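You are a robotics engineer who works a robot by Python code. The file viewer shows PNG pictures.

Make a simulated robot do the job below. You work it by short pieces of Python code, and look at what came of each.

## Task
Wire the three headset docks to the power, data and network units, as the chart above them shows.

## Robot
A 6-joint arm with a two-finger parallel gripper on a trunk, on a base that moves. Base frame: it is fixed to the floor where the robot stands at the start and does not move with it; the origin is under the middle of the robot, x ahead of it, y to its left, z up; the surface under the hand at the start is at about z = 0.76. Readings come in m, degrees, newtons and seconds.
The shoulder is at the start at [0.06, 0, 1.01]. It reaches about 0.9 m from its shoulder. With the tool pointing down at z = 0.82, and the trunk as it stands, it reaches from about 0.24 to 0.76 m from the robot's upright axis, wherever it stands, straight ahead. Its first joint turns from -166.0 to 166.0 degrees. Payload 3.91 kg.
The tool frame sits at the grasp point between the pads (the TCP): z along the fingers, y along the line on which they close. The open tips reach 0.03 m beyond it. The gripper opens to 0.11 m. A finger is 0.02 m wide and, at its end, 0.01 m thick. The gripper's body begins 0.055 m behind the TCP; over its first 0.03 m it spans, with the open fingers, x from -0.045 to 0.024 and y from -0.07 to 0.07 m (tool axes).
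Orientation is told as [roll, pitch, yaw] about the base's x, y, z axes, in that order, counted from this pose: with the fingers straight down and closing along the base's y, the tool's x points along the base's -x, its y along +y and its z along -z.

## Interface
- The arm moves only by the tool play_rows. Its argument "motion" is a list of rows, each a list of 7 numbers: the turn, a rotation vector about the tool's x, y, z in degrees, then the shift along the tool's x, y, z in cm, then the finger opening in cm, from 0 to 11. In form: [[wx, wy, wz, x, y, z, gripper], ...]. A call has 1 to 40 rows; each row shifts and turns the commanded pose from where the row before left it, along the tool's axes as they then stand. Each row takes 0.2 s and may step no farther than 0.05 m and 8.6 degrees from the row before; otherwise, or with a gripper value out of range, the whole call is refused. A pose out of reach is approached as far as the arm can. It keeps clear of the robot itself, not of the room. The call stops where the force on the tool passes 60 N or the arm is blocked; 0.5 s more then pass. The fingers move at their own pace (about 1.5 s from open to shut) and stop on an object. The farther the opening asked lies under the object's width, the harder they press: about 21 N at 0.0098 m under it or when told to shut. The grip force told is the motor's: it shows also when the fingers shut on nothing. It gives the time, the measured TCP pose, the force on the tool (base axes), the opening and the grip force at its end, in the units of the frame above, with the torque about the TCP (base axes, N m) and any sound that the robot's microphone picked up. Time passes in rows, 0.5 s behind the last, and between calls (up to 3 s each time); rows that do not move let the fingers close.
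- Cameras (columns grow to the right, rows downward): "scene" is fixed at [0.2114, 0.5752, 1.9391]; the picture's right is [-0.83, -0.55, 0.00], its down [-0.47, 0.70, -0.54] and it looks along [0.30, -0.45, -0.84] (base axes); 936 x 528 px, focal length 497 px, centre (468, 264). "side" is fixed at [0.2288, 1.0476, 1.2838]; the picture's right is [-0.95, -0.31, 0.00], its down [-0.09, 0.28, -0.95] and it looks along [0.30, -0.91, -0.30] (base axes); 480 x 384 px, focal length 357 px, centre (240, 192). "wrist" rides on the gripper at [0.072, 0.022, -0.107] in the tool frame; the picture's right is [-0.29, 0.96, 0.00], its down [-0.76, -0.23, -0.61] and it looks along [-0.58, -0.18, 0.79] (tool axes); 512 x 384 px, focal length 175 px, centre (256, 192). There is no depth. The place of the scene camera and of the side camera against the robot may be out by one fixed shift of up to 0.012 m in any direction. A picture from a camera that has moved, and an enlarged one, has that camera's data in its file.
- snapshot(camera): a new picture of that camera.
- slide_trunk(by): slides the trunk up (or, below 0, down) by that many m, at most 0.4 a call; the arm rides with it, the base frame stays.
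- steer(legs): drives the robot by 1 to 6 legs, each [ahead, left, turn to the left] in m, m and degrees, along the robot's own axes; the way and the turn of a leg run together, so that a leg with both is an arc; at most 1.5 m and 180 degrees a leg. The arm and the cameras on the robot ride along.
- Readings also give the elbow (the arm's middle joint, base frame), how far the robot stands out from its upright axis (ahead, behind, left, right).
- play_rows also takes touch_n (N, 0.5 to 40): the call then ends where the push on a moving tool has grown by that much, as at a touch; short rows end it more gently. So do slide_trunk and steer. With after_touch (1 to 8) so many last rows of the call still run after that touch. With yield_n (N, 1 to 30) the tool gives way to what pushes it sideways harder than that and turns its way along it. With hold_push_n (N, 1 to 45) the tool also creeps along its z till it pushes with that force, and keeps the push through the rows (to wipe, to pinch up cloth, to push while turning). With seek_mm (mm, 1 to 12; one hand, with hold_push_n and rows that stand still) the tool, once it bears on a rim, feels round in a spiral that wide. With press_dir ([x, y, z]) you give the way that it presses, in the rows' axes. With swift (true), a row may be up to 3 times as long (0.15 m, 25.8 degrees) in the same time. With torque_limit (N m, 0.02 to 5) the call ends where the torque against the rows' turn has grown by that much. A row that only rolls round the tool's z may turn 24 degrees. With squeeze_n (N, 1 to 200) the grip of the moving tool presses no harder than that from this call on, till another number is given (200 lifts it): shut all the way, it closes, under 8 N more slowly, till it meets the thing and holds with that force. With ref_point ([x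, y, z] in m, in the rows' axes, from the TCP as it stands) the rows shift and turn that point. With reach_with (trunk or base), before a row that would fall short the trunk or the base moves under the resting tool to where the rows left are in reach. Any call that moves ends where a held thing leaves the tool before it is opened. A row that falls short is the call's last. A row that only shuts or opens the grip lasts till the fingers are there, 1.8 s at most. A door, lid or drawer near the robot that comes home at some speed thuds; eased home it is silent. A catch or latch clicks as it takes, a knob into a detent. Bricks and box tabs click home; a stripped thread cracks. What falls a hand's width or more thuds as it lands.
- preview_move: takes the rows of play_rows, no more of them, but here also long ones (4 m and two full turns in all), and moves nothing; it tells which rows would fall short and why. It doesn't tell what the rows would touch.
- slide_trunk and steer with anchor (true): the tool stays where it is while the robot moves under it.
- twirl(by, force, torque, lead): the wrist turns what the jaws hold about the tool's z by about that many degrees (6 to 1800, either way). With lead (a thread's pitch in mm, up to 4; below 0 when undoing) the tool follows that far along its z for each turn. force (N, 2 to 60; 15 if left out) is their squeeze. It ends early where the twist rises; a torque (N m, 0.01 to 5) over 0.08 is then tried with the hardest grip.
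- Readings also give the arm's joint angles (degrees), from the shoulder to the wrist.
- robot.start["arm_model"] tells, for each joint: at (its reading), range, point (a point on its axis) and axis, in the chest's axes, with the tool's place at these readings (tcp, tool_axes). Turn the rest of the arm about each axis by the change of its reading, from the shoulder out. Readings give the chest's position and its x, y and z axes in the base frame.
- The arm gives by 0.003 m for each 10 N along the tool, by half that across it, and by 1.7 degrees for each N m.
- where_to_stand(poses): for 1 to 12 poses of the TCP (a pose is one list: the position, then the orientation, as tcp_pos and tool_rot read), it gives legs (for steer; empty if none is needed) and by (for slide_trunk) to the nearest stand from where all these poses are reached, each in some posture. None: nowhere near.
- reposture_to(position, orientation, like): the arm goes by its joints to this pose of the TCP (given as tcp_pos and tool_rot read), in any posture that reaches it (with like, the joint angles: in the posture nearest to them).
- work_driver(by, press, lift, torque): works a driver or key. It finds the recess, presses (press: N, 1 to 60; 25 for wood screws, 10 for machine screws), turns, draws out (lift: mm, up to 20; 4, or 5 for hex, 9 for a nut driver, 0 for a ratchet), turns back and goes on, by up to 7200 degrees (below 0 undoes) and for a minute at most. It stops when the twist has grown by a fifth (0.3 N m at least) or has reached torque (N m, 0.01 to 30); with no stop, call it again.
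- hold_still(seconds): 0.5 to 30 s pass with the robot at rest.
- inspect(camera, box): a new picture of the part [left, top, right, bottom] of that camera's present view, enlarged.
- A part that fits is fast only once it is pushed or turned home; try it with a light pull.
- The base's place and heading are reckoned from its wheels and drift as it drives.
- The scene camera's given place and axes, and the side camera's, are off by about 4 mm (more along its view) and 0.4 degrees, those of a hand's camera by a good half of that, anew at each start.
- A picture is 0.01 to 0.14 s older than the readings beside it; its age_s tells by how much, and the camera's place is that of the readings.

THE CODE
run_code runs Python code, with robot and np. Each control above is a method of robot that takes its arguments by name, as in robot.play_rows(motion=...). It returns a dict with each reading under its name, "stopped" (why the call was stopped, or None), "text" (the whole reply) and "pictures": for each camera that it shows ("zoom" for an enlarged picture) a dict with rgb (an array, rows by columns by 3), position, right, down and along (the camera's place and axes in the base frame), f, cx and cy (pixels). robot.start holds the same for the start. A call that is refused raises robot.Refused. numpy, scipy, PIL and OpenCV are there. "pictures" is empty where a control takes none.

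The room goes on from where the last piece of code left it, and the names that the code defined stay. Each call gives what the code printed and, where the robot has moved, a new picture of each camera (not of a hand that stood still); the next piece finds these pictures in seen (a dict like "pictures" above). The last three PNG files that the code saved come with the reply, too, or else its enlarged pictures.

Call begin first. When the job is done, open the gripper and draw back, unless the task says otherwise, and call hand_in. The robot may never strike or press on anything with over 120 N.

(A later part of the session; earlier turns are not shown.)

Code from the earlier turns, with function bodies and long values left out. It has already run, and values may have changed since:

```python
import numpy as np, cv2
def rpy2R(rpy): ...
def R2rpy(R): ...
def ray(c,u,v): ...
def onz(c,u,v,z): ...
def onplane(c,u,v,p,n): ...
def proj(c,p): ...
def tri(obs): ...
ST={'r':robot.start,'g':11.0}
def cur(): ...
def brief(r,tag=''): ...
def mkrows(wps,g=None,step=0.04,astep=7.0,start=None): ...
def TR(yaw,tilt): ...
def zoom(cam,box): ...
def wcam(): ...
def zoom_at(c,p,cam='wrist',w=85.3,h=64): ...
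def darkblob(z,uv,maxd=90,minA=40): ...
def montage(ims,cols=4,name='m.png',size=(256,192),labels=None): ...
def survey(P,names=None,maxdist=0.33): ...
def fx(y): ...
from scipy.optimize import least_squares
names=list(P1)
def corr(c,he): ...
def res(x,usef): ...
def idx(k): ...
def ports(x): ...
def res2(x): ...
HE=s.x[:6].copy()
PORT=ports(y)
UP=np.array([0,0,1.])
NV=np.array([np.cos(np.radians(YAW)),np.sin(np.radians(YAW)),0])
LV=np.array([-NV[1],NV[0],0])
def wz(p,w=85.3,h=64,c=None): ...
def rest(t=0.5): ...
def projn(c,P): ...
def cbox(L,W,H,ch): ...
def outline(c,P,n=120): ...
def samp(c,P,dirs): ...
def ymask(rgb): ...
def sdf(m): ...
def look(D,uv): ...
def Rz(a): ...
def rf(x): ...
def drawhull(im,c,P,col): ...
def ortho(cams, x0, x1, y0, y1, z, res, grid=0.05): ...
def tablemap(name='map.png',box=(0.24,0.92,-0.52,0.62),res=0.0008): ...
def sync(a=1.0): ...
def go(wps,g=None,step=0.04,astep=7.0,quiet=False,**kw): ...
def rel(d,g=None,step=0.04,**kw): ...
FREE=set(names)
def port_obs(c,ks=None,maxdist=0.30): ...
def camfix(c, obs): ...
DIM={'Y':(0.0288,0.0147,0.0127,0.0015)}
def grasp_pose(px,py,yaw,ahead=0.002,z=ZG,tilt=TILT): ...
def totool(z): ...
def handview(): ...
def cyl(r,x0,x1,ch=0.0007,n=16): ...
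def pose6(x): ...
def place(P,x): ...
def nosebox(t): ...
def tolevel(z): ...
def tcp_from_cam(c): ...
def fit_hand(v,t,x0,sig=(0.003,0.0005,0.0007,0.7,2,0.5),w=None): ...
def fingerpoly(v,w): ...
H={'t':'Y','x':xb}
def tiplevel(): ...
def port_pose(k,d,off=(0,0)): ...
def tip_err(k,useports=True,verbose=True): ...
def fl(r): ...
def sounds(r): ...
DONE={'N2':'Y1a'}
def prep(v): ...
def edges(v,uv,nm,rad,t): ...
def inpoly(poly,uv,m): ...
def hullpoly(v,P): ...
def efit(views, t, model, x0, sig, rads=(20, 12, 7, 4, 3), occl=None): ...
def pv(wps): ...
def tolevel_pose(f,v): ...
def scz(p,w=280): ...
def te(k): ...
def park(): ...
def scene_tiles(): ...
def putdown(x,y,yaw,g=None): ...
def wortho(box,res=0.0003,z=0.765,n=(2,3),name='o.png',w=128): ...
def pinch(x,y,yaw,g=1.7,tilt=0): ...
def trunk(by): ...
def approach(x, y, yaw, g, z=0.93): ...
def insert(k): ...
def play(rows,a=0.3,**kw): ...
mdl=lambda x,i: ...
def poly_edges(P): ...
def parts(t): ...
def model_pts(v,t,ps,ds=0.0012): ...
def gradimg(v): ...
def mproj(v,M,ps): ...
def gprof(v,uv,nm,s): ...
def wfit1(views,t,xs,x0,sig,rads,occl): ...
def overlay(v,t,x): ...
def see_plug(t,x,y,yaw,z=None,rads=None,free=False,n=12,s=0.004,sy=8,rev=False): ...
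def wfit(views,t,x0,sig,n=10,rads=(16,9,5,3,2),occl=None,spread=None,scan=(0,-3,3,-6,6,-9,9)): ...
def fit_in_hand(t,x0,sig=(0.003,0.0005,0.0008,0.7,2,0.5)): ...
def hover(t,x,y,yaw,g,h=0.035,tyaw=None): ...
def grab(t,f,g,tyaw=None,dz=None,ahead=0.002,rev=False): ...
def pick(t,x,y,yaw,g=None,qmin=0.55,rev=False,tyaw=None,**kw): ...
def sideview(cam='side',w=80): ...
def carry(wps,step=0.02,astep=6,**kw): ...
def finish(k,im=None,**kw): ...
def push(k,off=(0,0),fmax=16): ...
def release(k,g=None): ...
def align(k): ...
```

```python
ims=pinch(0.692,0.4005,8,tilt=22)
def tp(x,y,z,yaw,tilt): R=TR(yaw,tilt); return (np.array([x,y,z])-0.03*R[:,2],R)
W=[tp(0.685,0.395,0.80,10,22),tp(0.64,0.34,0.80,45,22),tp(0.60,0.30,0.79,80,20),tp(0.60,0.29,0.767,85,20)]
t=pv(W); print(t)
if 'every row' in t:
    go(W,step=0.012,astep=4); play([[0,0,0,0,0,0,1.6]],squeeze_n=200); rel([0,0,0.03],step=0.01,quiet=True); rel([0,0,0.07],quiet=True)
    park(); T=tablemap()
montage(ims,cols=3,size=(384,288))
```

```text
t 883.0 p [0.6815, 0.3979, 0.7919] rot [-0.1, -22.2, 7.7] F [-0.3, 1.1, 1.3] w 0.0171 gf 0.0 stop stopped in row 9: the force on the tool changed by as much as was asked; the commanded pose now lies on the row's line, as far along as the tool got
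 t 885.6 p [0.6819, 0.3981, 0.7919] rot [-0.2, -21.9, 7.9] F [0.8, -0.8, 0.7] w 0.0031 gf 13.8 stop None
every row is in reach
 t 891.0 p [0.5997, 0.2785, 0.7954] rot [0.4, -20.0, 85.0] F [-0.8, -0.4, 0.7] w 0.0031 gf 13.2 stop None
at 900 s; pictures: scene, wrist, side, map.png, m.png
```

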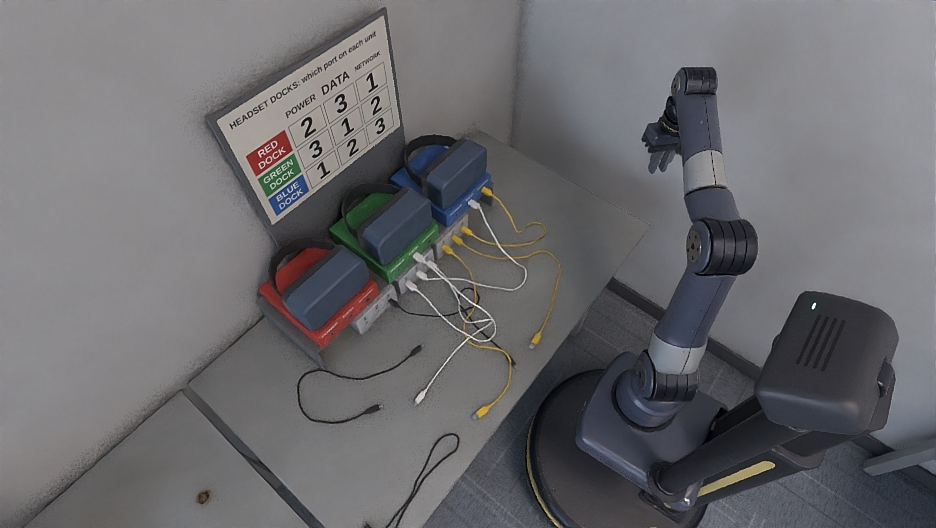

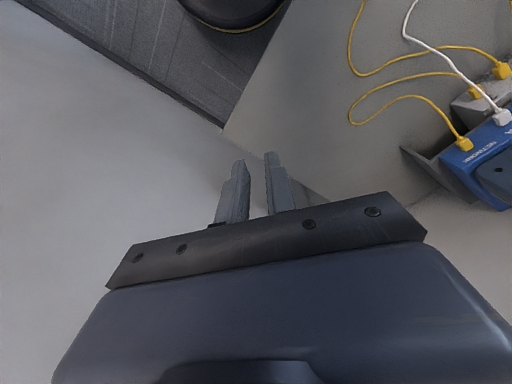

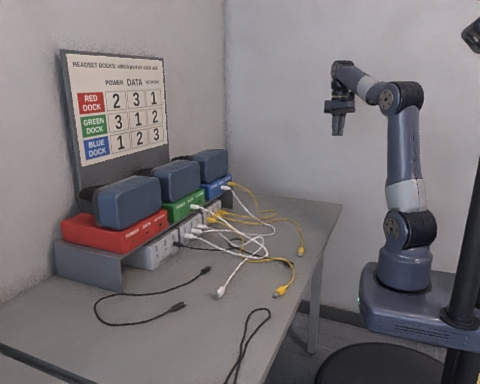

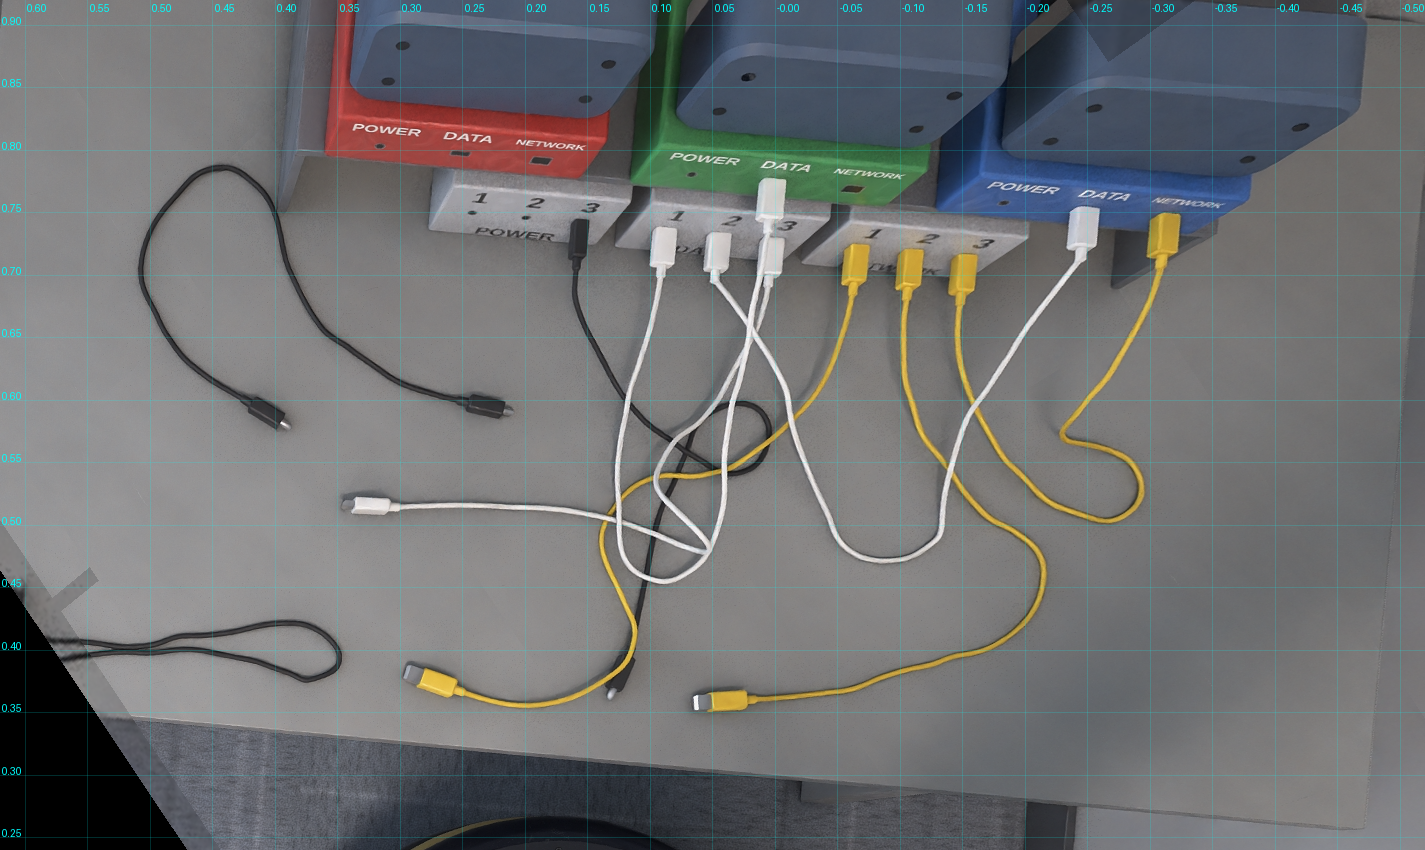

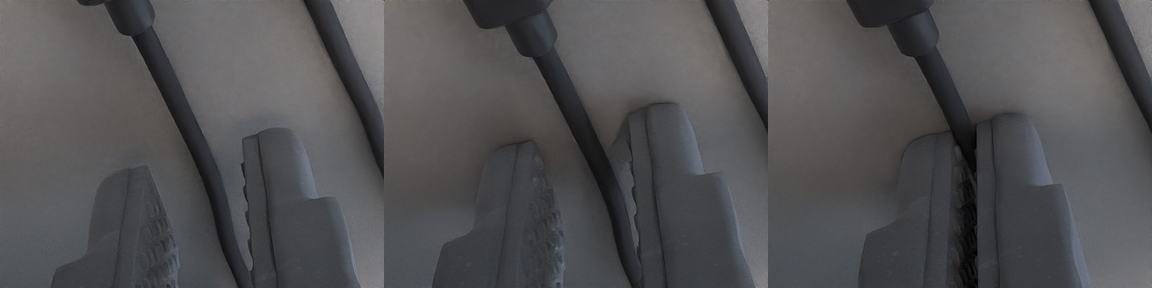

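```python
if pick('K',0.595,0.231,-99):
    carry([(0.59,0.23,0.81,-90),(0.59,0.24,0.84,-45),(0.65,0.258,0.825,-5.2)],step=0.015)
    im=align('P1'); print(finish('P1',im))
    if 'P1' in DONE: park(); T=tablemap()
```

```text
PREVIEW would fall short: row 3 (row 3: joint 5 at its end (1 is at the shoulder); short by 0.033 m and 3.0 degrees; the last pose is in reach with the trunk moved by 0.05 m; with reach_with the robot looks for a place from which the rows are in reach)
at 900 s; pictures: scene, wrist, side
```

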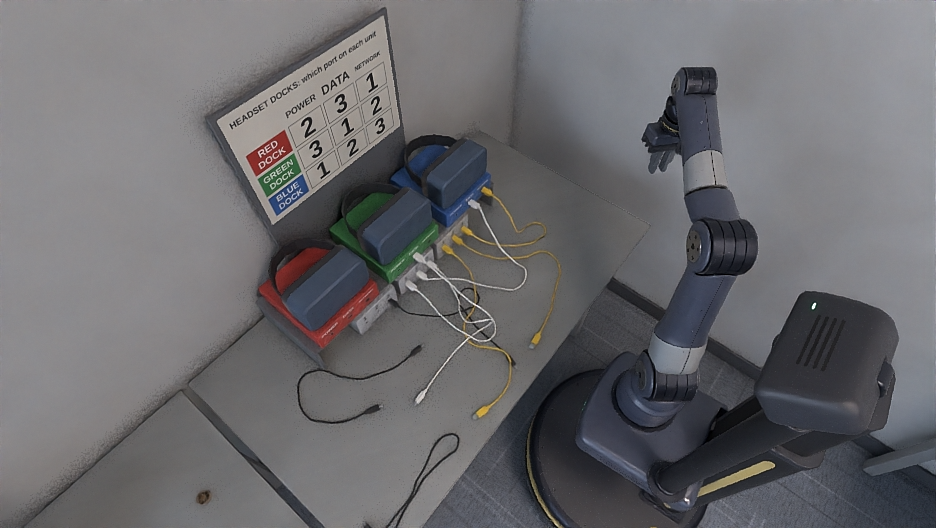

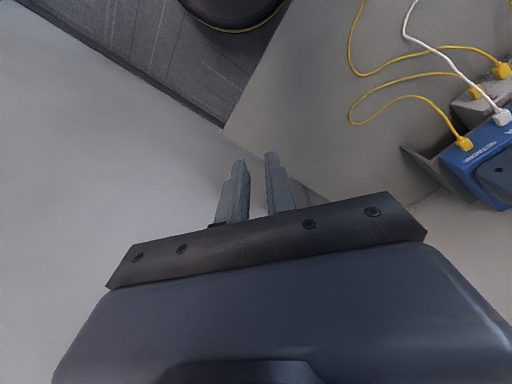

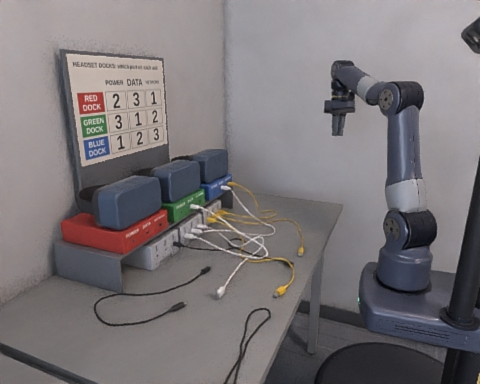

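```python
def pick(t,x,y,yaw,g=None,qmin=0.55,rev=False,tyaw=None,z=0.93,**kw):
    g=g or round(DIM[t][1]*100+1.3,1); ty=tyaw if tyaw is not None else yaw+(180 if rev else 0)
    if not approach(x,y,ty,g,z=z): return None
    f,q,im=hover(t,x,y,yaw,g,tyaw=ty); ims=[im]; ok=False
    if q>qmin and abs(f[5]-yaw)<18: ims+=grab(t,f,g,rev=rev,tyaw=tyaw,**kw); ok=abs(ST['r']['gripper_width']-DIM[t][1])<0.002
    montage(ims,cols=3,size=(512,384),name='pick.png'); return ok
go([([0.45,-0.05,1.02],TR(-50,10)),([0.52,0.18,0.97],TR(-60,15))],quiet=True)
if pick('K',0.595,0.231,-99,tyaw=-90,z=0.87,g=2.8):
    carry([(0.59,0.23,0.81,-85),(0.59,0.24,0.84,-45),(0.65,0.258,0.825,-5.2)],step=0.015)
    im=align('P1'); print(finish('P1',im))
    if 'P1' in DONE: park(); T=tablemap()
```

```text
seen [   0.5932    0.2328    0.7683    0.6204   -0.8459 -102.7664] q 0.79 joints [-32.9, 61.4, 0.0, 34.8, -25.3, 100.1, 122.2]
low [  0.0153  -0.0004  -0.0397   0.6076  -0.9543 -12.619 ] 0.73
down [  0.0112   0.0027  -0.0236   1.3061  -0.6437 -12.5455] 0.74 F [0.6, 0.4, 0.0] z 0.7928
closed 0.011 20.9 [-0.2, -0.8, 0.8]
in hand [ 0.0104  0.0003 -0.0239 -0.2991 -0.6242  0.515 ] 0.61
 t 916.0 p [0.6386, 0.2584, 0.8476] rot [0.2, -30.3, -5.5] F [0.3, -0.3, -0.2] w 0.011 gf 20.6 stop None
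  joints [-29.3, 43.9, 0.0, 63.1, -22.0, 49.3, 45.7] []
in hand [ 0.0109  0.0004 -0.0242 -0.4291 -0.6254  0.9229] 0.76 change [ 0.5  0.  -0.3] [-0.1 -0.   0.4]
 at [-14.1  -0.5  -1.8] 0
 at [-5.3 -0.   0.3] 0 [0. 0. 0.]
 at [-4.6  0.6 -0.3] 0 [ 0.6 -0.2  0.2]
 at [-4.5  0.6 -0.2] 0 [-0.9 -0.1 -0.3]
 at [-0.8 -0.3 -0.5] 1 [-0.2  0.4 -0.2]
 at [ 0.4 -0.1  1.1] 1 [-0.7  0.2 -0.6]
 at [-0.1  1.  -0.2] 1 [ 0.4 -0.2 -0.4]
 at [ 0.2 -0.3  0.5] 1 [-0.1  0.5  0.4]
 at [0.8 0.5 0.1] 1 [ 0.2 -0.2  0.1]
 at [ 2.8  0.2 -0.5] 1 [-0.1  1.3 -2.8]
   [ 3.5  0.3 -0.3] [-3.4  0.9 -0.5] []
   [ 4.9  0.2 -0.6] [-5.8  1.3 -1. ] []
   [ 5.7  0.3 -0.6] [-7.1 -0.1 -0.3] []
   [ 7.3  0.1 -0.8] [-11.7  -0.7   1. ] []
   [10.6 -0.  -1. ] [-7.7  1.7  0.4] ['heard: snap']
   [ 9.8  0.4 -0.3] [-10.    1.6  -0.8] []
   [ 9.8  0.4 -0.3] [-13.9   1.1  -0.4] []
   [10.1  0.2 -0.7] [-19.8  -0.3  -0.4] []
depth 10.1 of 9.0 snap True
pull [ 3.4  4.2 -0.7] depth [10.6  0.  -0.8] []
True
at 944 s; pictures: scene, wrist, side, pick.png, ins.png, map.png
```

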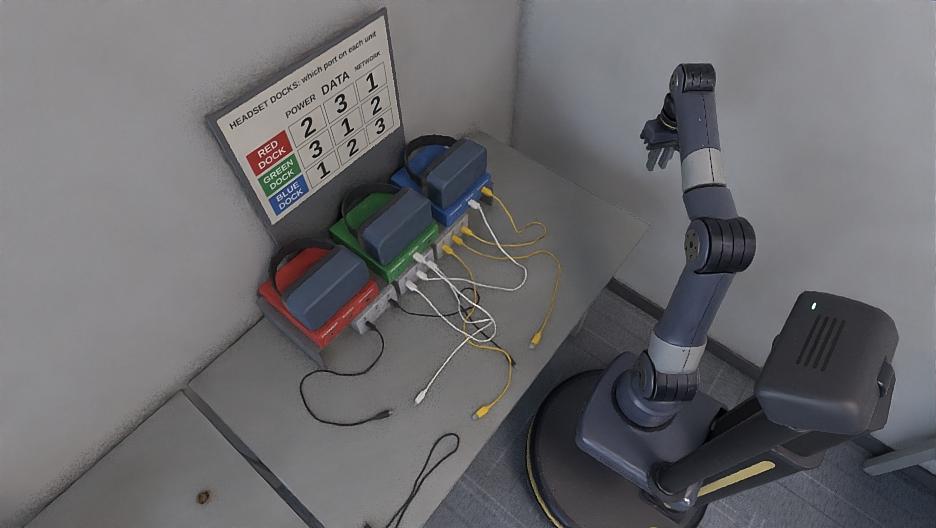

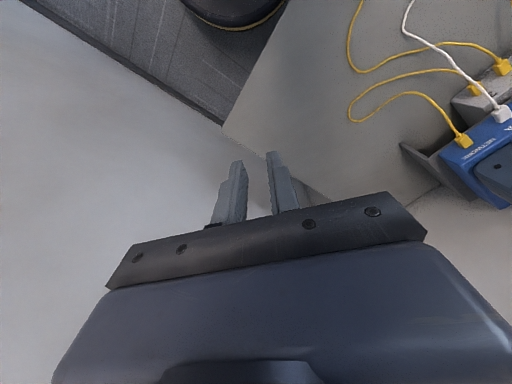

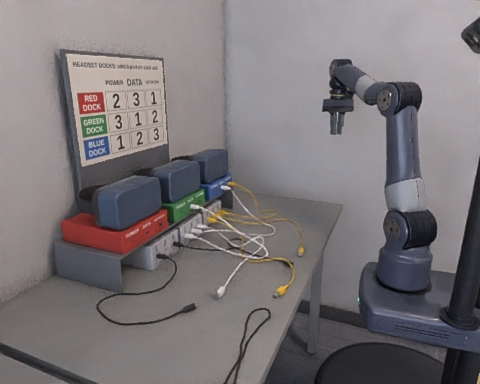

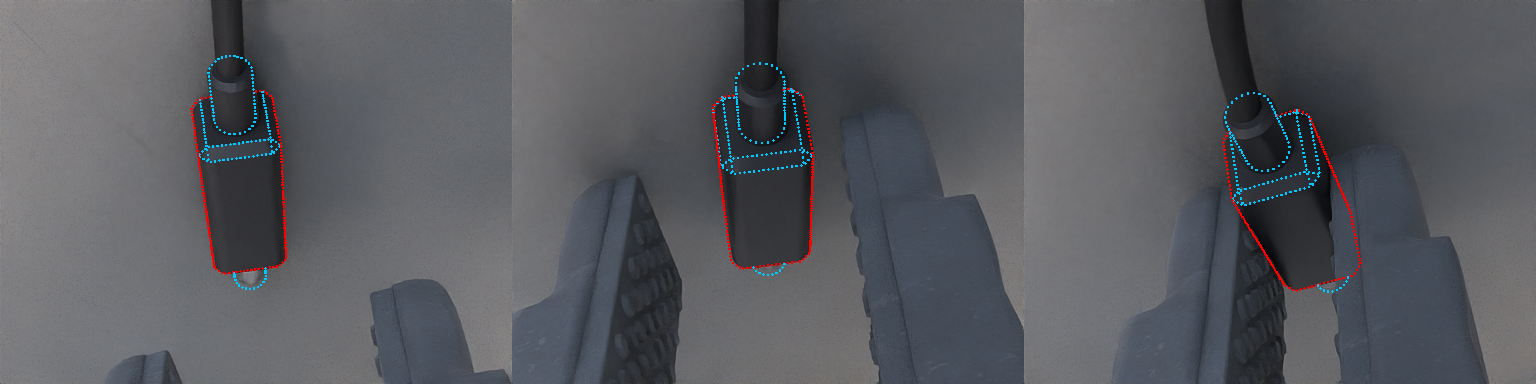

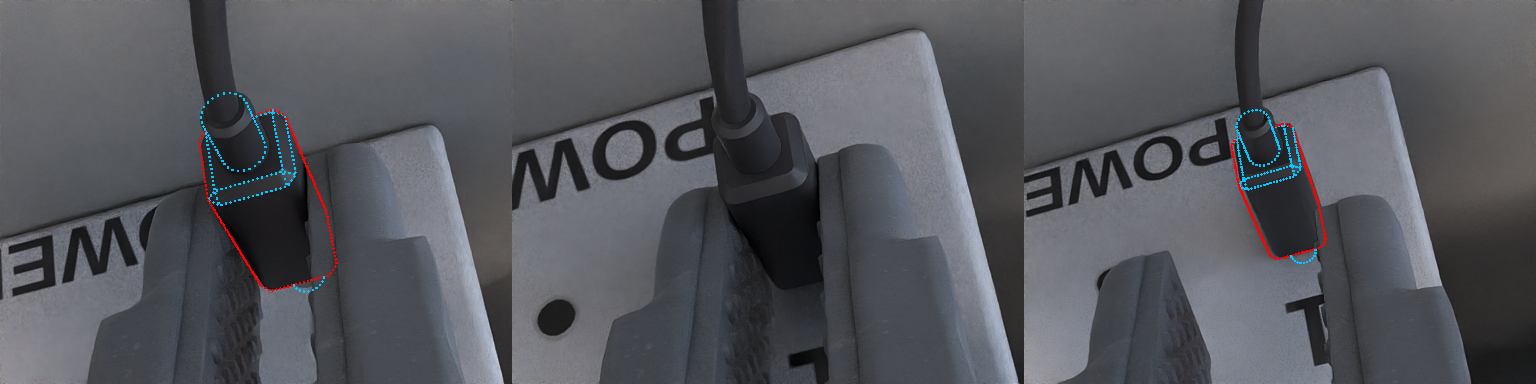

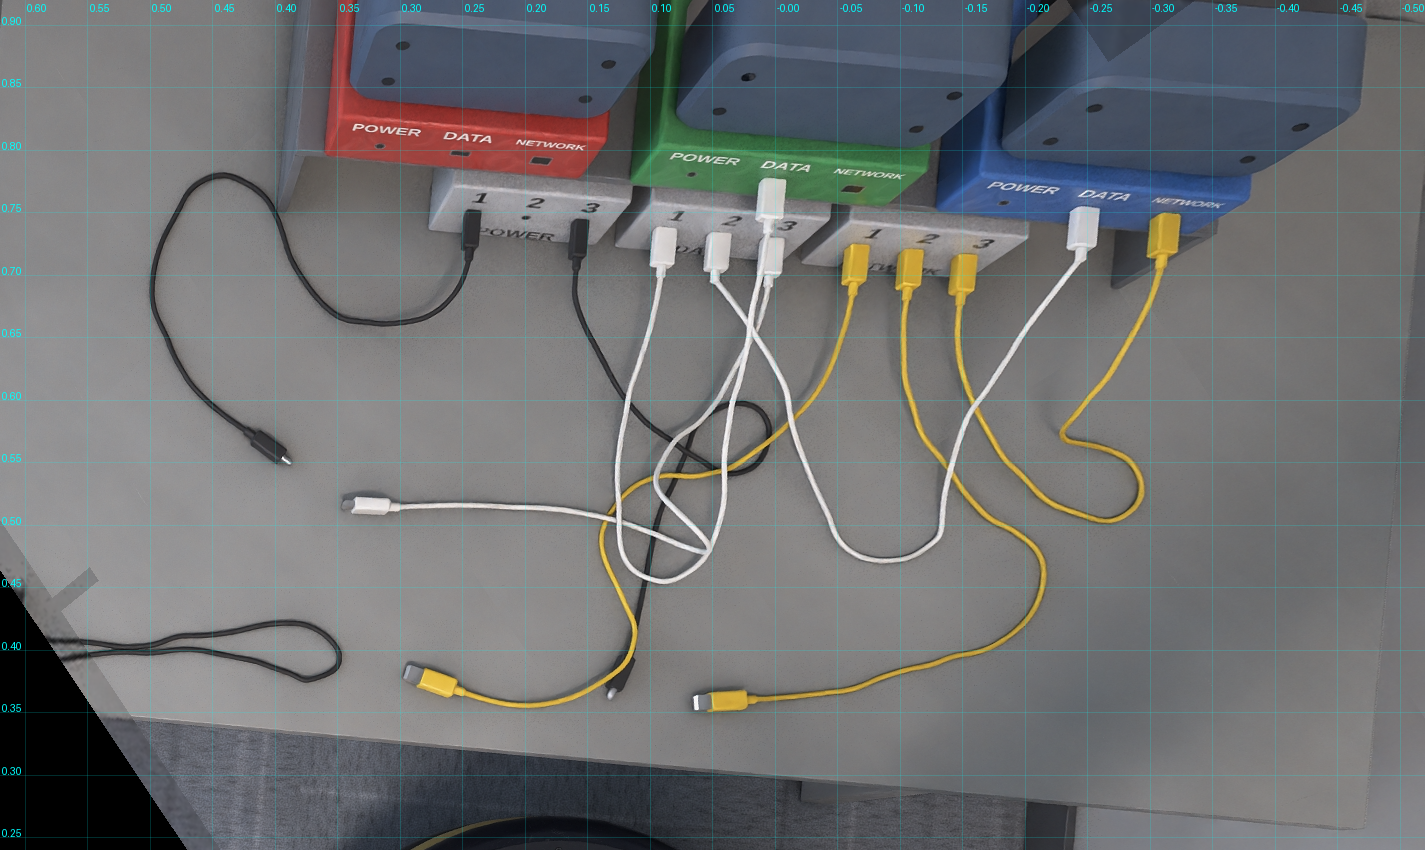

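```python
def plane_patch(z,p,w=0.026,h=0.026,res=0.0001):
    ls=np.arange(w/2,-w/2,-res)-res/2; zs_=np.arange(h/2,-h/2,-res)-res/2
    Z,Lq=np.meshgrid(zs_,ls,indexing='ij'); P=p+Lq.reshape(-1,1)*LV+Z.reshape(-1,1)*UP
    uv=(projn(z,P)-0.5).astype(np.float32).reshape(*Z.shape,2)
    return cv2.remap(z['rgb'],uv[...,0],uv[...,1],cv2.INTER_LINEAR),ls,zs_
def digit_blob(z,p):
    im,ls,zs_=plane_patch(z,p); g=cv2.GaussianBlur(im.mean(2).astype(np.float32),(0,0),1.2)
    bg=np.percentile(g,65); lo=np.percentile(g,2)
    n,lab,st,ce=cv2.connectedComponentsWithStats((g<(bg+lo)/2).astype(np.uint8)); best=None
    for i in range(1,n):
        if st[i,4]>1500 and st[i,0]>0 and st[i,1]>0 and st[i,0]+st[i,2]<g.shape[1] and st[i,1]+st[i,3]<g.shape[0]:
            if best is None or st[i,4]>st[best,4]: best=i
    if best is None: return None,im
    u,v=ce[best]; return (np.interp(u,range(len(ls)),ls),np.interp(v,range(len(zs_)),zs_),st[best,4]*0.01,st[best,2]*0.1,st[best,3]*0.1),im
rec={d:[] for d in '123'}; ims=[]
go([([0.45,-0.1,1.03],TR(-20,15))],g=11,quiet=True)
for pose in [([0.60,-0.04,0.95],TR(-5,30)),([0.62,0.14,0.95],TR(-5,30)),([0.64,0.25,0.93],TR(-5,30))]:
    go([pose],quiet=True); rest(); c=corr(wcam(),HE); ob=port_obs(c); d=camfix(c,ob); print([o[0] for o in ob])
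    if len(ob)<2: continue
    for k in names:
        if k[1] in '123':
            p=PORT[k]+0.021*UP; u,v=proj(c,p)
            if np.linalg.norm(p-c['position'])<0.3 and 20<u<490 and 10<v<200:
                b,im=digit_blob(corr(corr(zoom_at(c,p),HE),d),p); ims.append(im)
                if b: rec[k[1]].append(b); print(k,np.round(np.array(b)*[1000,1000,1,1,1],2))
montage(ims,cols=8,size=(130,130))
```

```text
['GP', 'BP', 'GN']
D3 [-0.49  3.17 85.82 10.8  15.5 ]
N1 [-0.07  2.31 74.08 10.6  15.6 ]
N2 [ 0.05  2.81 87.58 10.8  15.6 ]
['GP', 'RD']
P2 [-0.05  2.81 88.33 10.8  15.6 ]
P3 [-0.57  3.03 87.05 10.7  15.6 ]
D1 [-0.09  2.31 74.48 10.6  15.6 ]
['RD', 'RN', 'P2']
P1 [-0.06  2.29 73.36 10.6  15.6 ]
P2 [ 0.08  2.76 88.88 10.8  15.6 ]
P3 [-0.37  3.04 86.14 10.7  15.6 ]
at 953 s; pictures: scene, wrist, side, m.png
```

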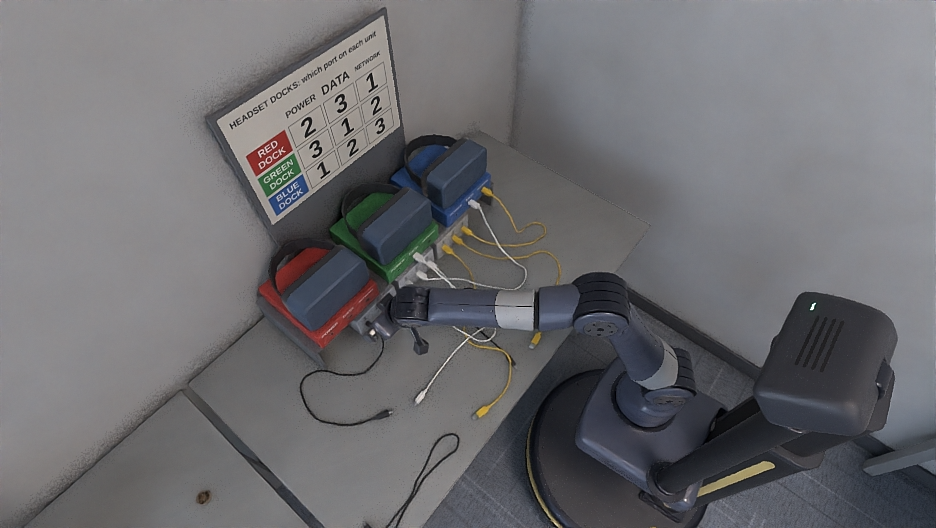

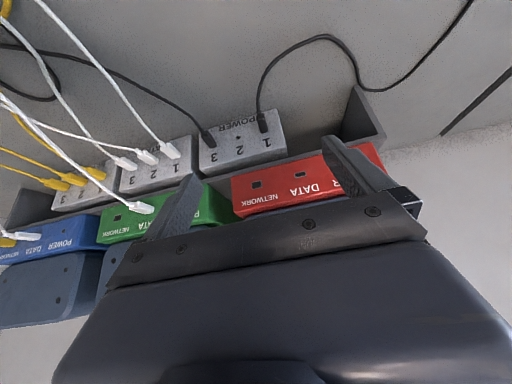

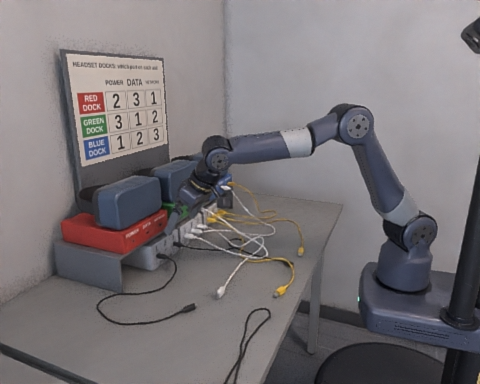

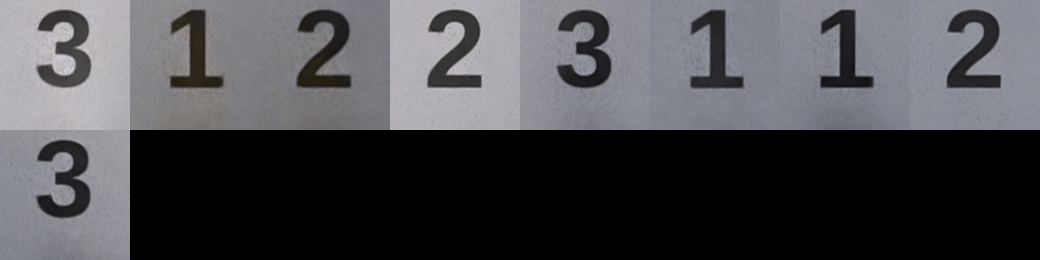

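```python
DG={d:np.mean(rec[d],0) for d in rec}
LM=dict(PORT)
for k in names:
    if k[1] in '123': LM['d'+k]=PORT[k]+(0.021+DG[k[1]][1])*UP+DG[k[1]][0]*LV
_port_obs=port_obs
def port_obs(c,ks=None,maxdist=0.30):
    out=_port_obs(c,ks,maxdist) if (ks is None and FREE) or ks else []
    for k in names:
        if k[1] not in '123': continue
        p=LM['d'+k]; q=p-c['position']
        if q@c['along']<0.05 or np.linalg.norm(q)>maxdist: continue
        u,v=proj(c,p)
        if not(20<u<492 and 12<v<(215-(u-256)*0.17)-8): continue
        z=corr(zoom_at(c,p),HE); b,_=digit_blob(z,p); g=DG[k[1]]
        if b and abs(b[2]/g[2]-1)<0.06 and abs(b[3]-g[3])<0.45 and abs(b[4]-g[4])<0.55: out.append(('d'+k,z,proj(z,p+b[0]*LV+b[1]*UP)))
    return out
def camfix(c,obs):
    if not obs: return np.zeros(6)
    f=lambda d: np.r_[np.concatenate([proj(corr(z,d),LM[k])-uv for k,z,uv in obs])/0.5,d[:3]/0.001,d[3:]/0.0006]
    return least_squares(f,np.zeros(6),loss='soft_l1',x_scale=0.001).x
c=corr(wcam(),HE); print([o[0] for o in port_obs(c)])
BIASD={'K':np.zeros(6),'W':np.array([0.0002,0,-0.0007,0,0,0]),'Y':np.array([0.0009,0,-0.0009,0,0,0])}
def align(k):
    p,R=port_pose(k,0.035); go([(p+[0,0,0.004],R)],step=0.015,quiet=True,touch_n=6)
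    p,R=port_pose(k,0.016); go([(p,R)],step=0.008,quiet=True,touch_n=5); rest()
    x,q,v=fit_in_hand(H['t'],H['x']); d=(x-H['x']); print('in hand',x,round(q,2),'change',np.round(d[:3]*1000,1),np.round(d[3:],1))
    im=overlay(v,H['t'],H['x'])
    if np.abs(d[:3]).max()>0.002 or np.abs(d[3:]).max()>3: im.save('slip.png'); raise RuntimeError('plug may have slipped')
    H['x']=(H['x']+x)/2+BIASD[H['t']]
    e,n=te(k); print(' at',np.round(e*1000,1),n)
    return im
rel(-0.06*NV,quiet=True)
if pick('K',0.563,0.407,-128,rev=True):
    carry([(0.55,0.40,0.83,55),(0.47,0.32,0.88,65),(0.42,0.22,0.84,75),(0.44,0.235,0.795,75)],step=0.015)
    putdown(0.44,0.23,75)
    park(); T=tablemap()
```

```text
['RD', 'RN', 'P2', 'dP1', 'dP2', 'dP3']
seen [   0.5628    0.4056    0.768     1.8557    1.3302 -125.9142] q 0.78 joints [-36.3, 43.5, 0.0, 67.3, 12.0, 40.7, -22.9]
low [   0.0141    0.0009   -0.0404    1.6482    0.8527 -179.6554] 0.77
down [   0.013     0.002    -0.0251    1.2532    1.3354 -179.5348] 0.68 F [-0.2, -0.4, -0.1] z 0.7911
closed 0.011 21.0 [-0.5, 0.3, -0.3]
in hand [  0.0126  -0.      -0.0247   0.0953   0.6433 180.0225] 0.58
 t 968.9 p [0.4357, 0.2213, 0.8194] rot [0.0, -30.4, 74.8] F [0.7, -0.2, -0.5] w 0.011 gf 21.3 stop None
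  joints [-19.1, 22.8, 0.0, 103.0, 38.1, 42.6, -81.6] []
  joints [-18.4, 23.4, 0.0, 103.5, 38.9, 42.2, -83.3] []
at 980 s; pictures: scene, wrist, side, pick.png, map.png
```

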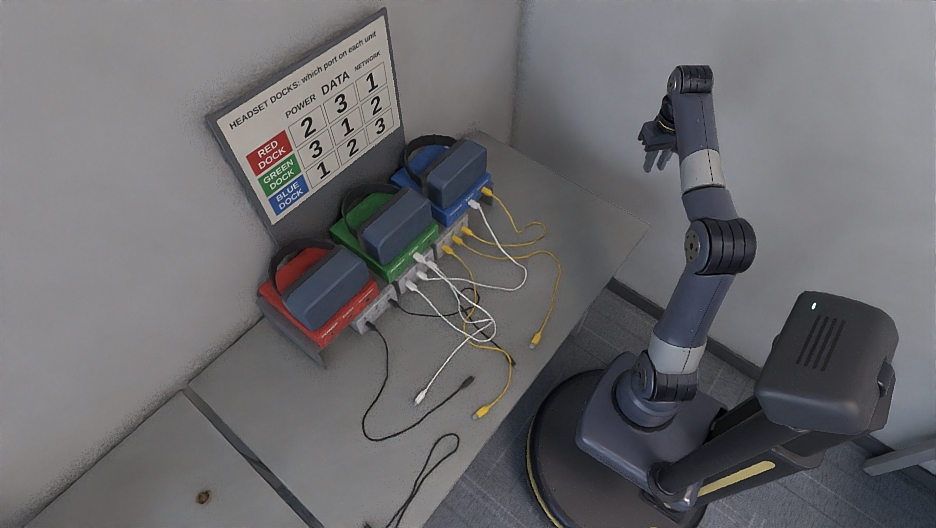

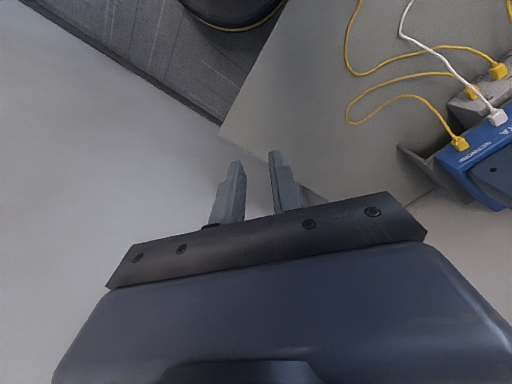

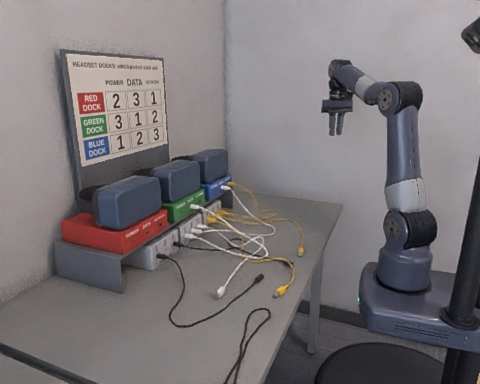

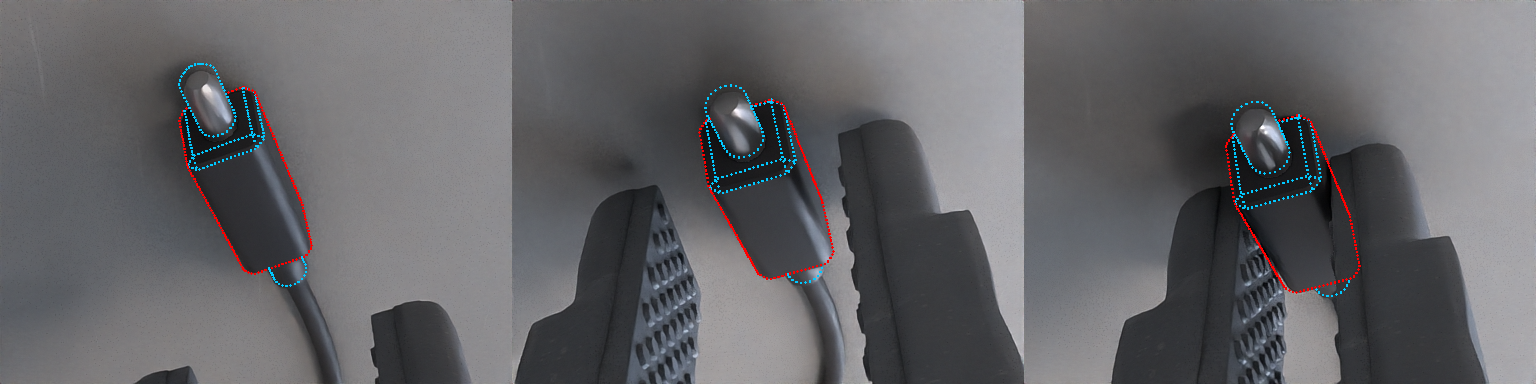

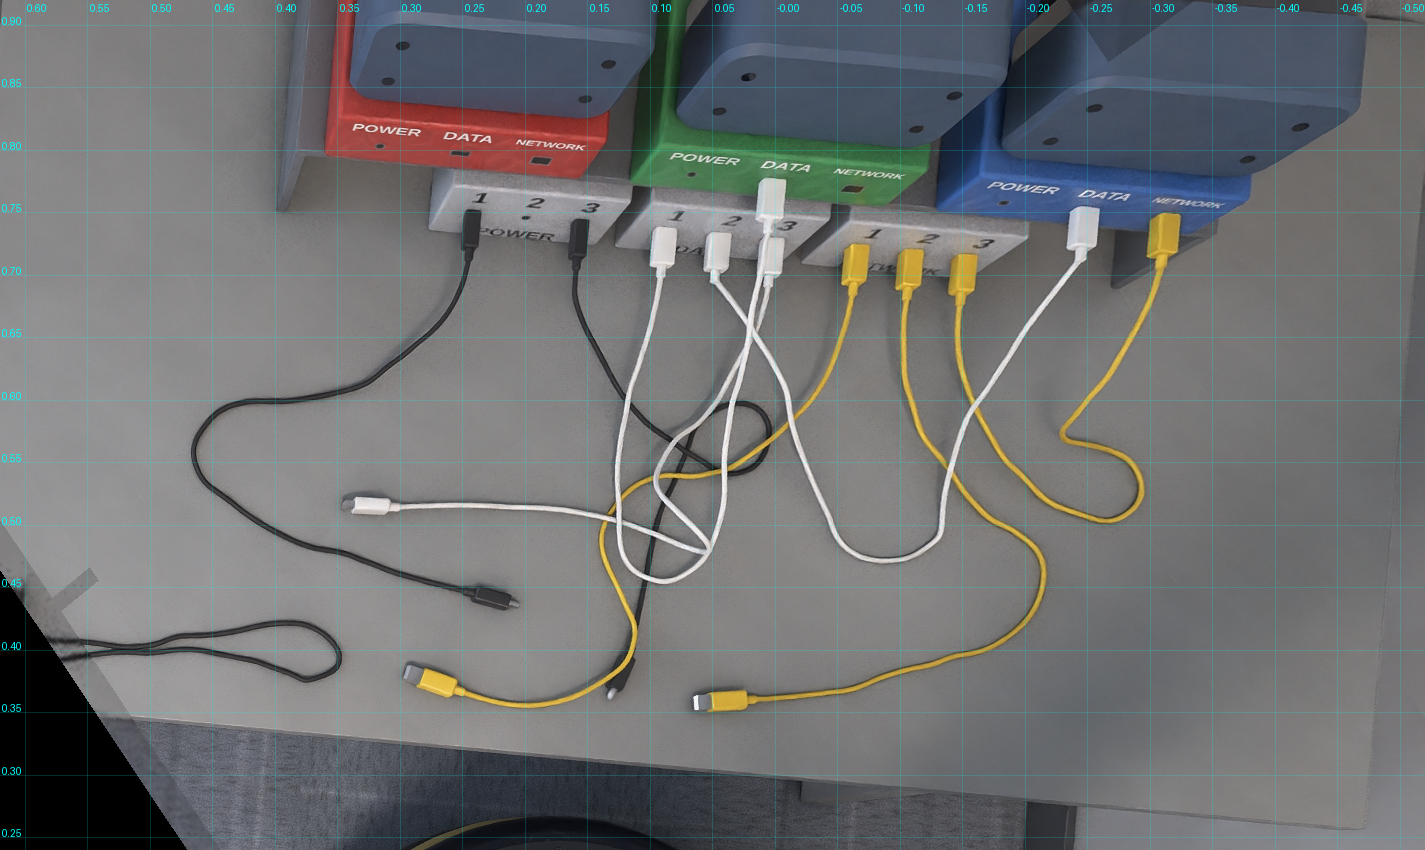

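```python
if pick('K',0.441,0.226,-102,z=0.9):
    carry([(0.445,0.225,0.86,-90),(0.48,0.20,1.03,-45),(0.50,0.04,1.06,-40),(0.50,-0.09,1.0,-25),(0.56,-0.105,0.94,-10),(0.62,-0.10,0.91,-5.2)],step=0.015)
    im=align('BP'); print(finish('BP',im))
    if 'BP' in DONE: park(); T=tablemap()
```

```text
seen [   0.4398    0.228     0.7681   -1.4535   -0.4054 -105.2972] q 0.79 joints [-39.7, 43.0, 0.0, 68.7, -18.0, 92.4, 144.5]
low [ 0.0134  0.0006 -0.0397 -0.5931 -0.6974  0.2503] 0.73
down [ 0.0134 -0.0003 -0.024  -1.3069 -0.814   0.0877] 0.75 F [-0.3, -1.0, 0.0] z 0.7912
closed 0.011 21.0 [1.1, -0.1, 0.0]
in hand [ 0.0142  0.0003 -0.0236 -0.0695 -0.7749  0.4909] 0.62
 t 1002.3 p [0.6089, -0.0987, 0.9341] rot [0.0, -30.3, -5.2] F [0.0, 0.5, 0.0] w 0.011 gf 21.0 stop None
  joints [11.4, 25.8, 0.0, 76.2, 4.3, 47.9, -8.3] []
in hand [ 0.0143  0.0003 -0.0237 -0.2598 -0.9653  0.8904] 0.68 change [ 0.   0.  -0.1] [-0.2 -0.2  0.4]
 at [-16.8  -0.9   1.6] 5
 at [-4.   0.3 -0.5] 6 [0. 0. 0.]
 at [-2.9  0.6  0. ] 6 [ 0.5  0.7 -0.5]
 at [-0.4  0.1 -0.9] 6 [ 0.   0.  -0.8]
 at [ 0.9  0.1 -0.2] 6 [-0.6 -0.8  0.8]
 at [ 1.7  0.1 -0.2] 6 [-0.9 -0.4 -0.6]
 at [ 3.1  0.1 -0.4] 6 [-3.1  0.2 -1. ]
   [ 3.6  0.1 -0.3] [-4.5 -1.7 -1.1] []
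   [ 5.3  0.1 -0.3] [-8.  -1.1 -0.9] []
   [ 5.7  0.1 -0.3] [-9.8 -2.9 -2.9] []
   [ 6.2  0.1 -0.3] [-9.9 -3.7 -0.8] []
   [ 9.   0.2 -0.3] [-7.8 -0.6 -2.4] ['heard: snap']
   [ 9.9  0.1 -0.3] [-9.  -1.5 -1.2] []
   [10.3  0.1 -0.4] [-9.6  0.9  0.2] []
   [10.4  0.1 -0.4] [-12.2   0.6  -0.5] []
   [10.5  0.2 -0.4] [-22.3   0.9   1.4] []
depth 10.5 of 9.0 snap True
pull [ 4.1 -0.4 -0.5] depth [10.7  0.2 -0.3] []
True
at 1027 s; pictures: scene, wrist, side, pick.png, ins.png, map.png
```

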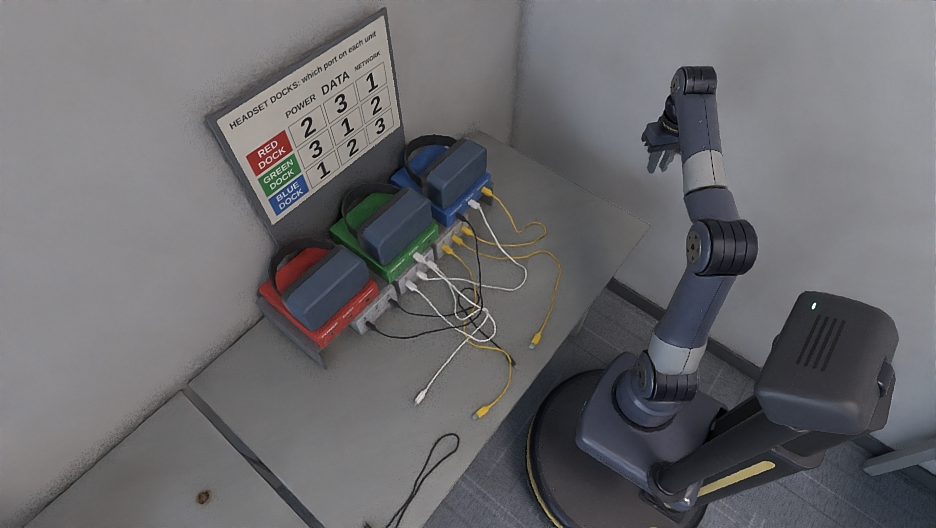

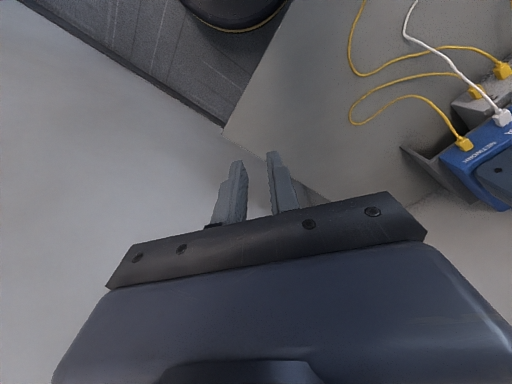

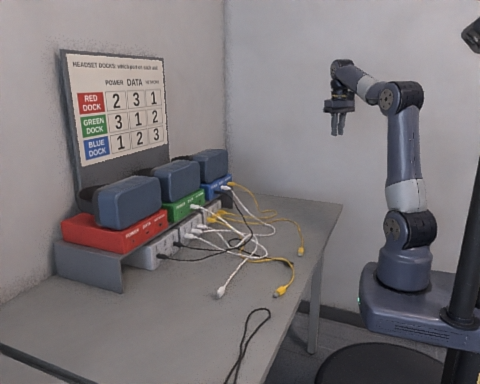

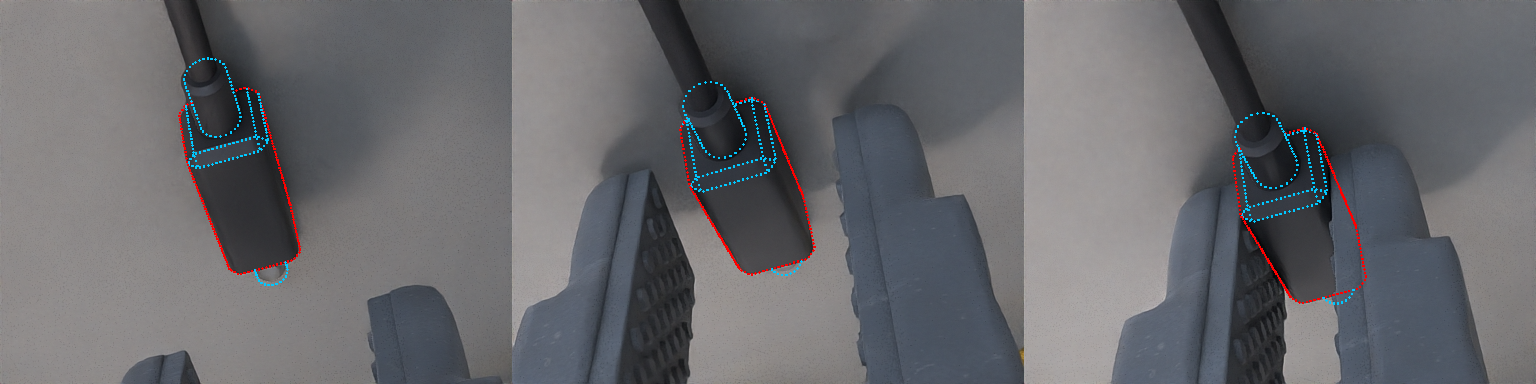

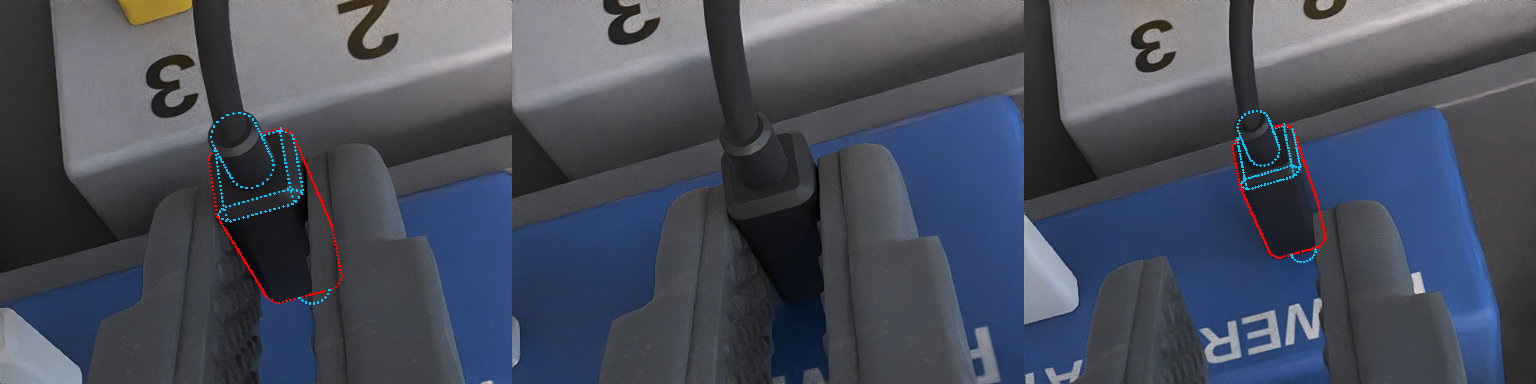

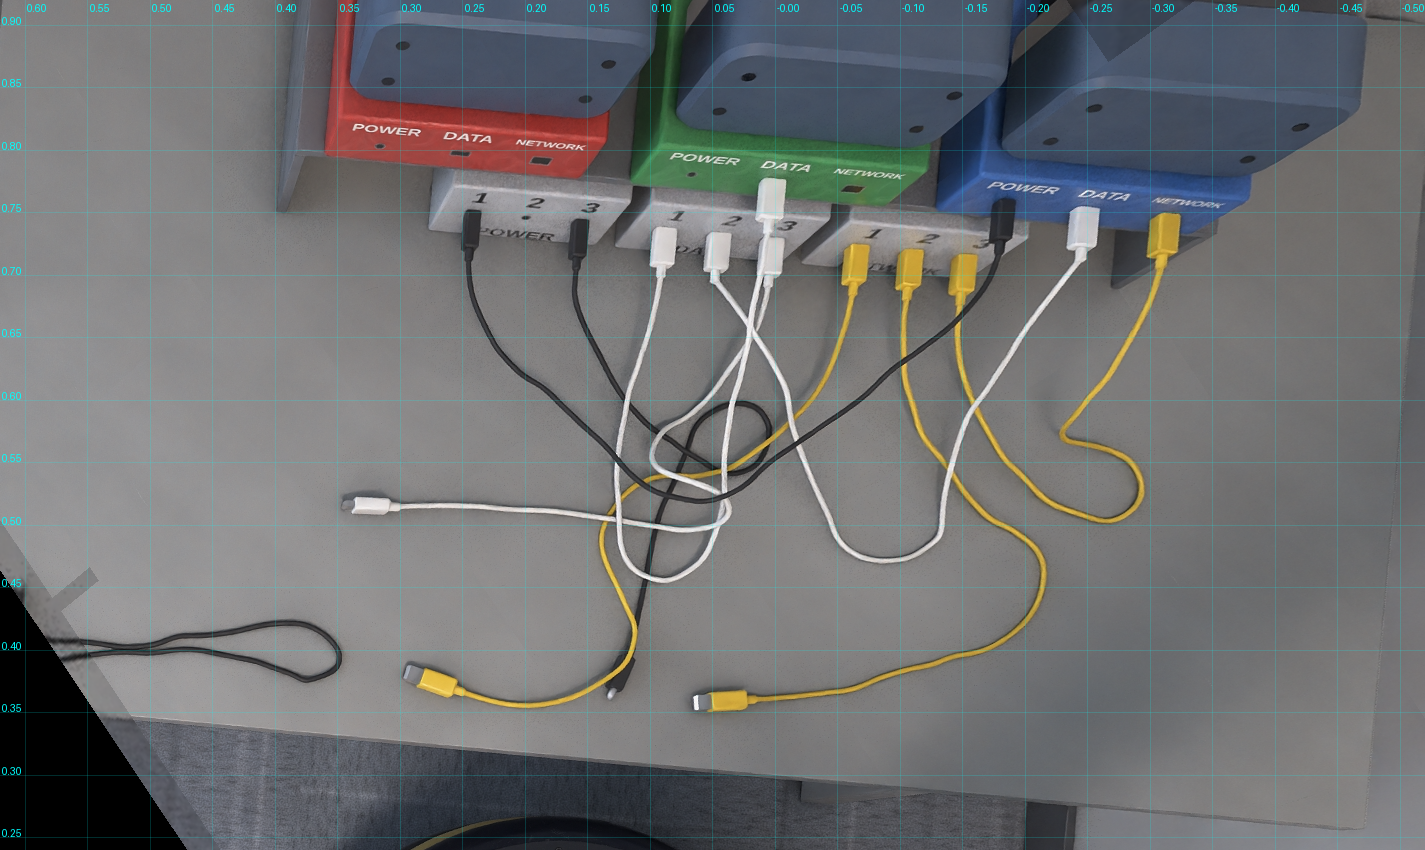

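```python
approach(0.42,0.59,60,8,z=0.88); rest()
im=wortho((0.35,0.49,0.52,0.68),n=(2,2),res=0.0002,z=0.768,w=86)
sd=zoom('side',[150,284,290,384])
```

```text
at 1033 s; pictures: scene, wrist, side, o.png
```

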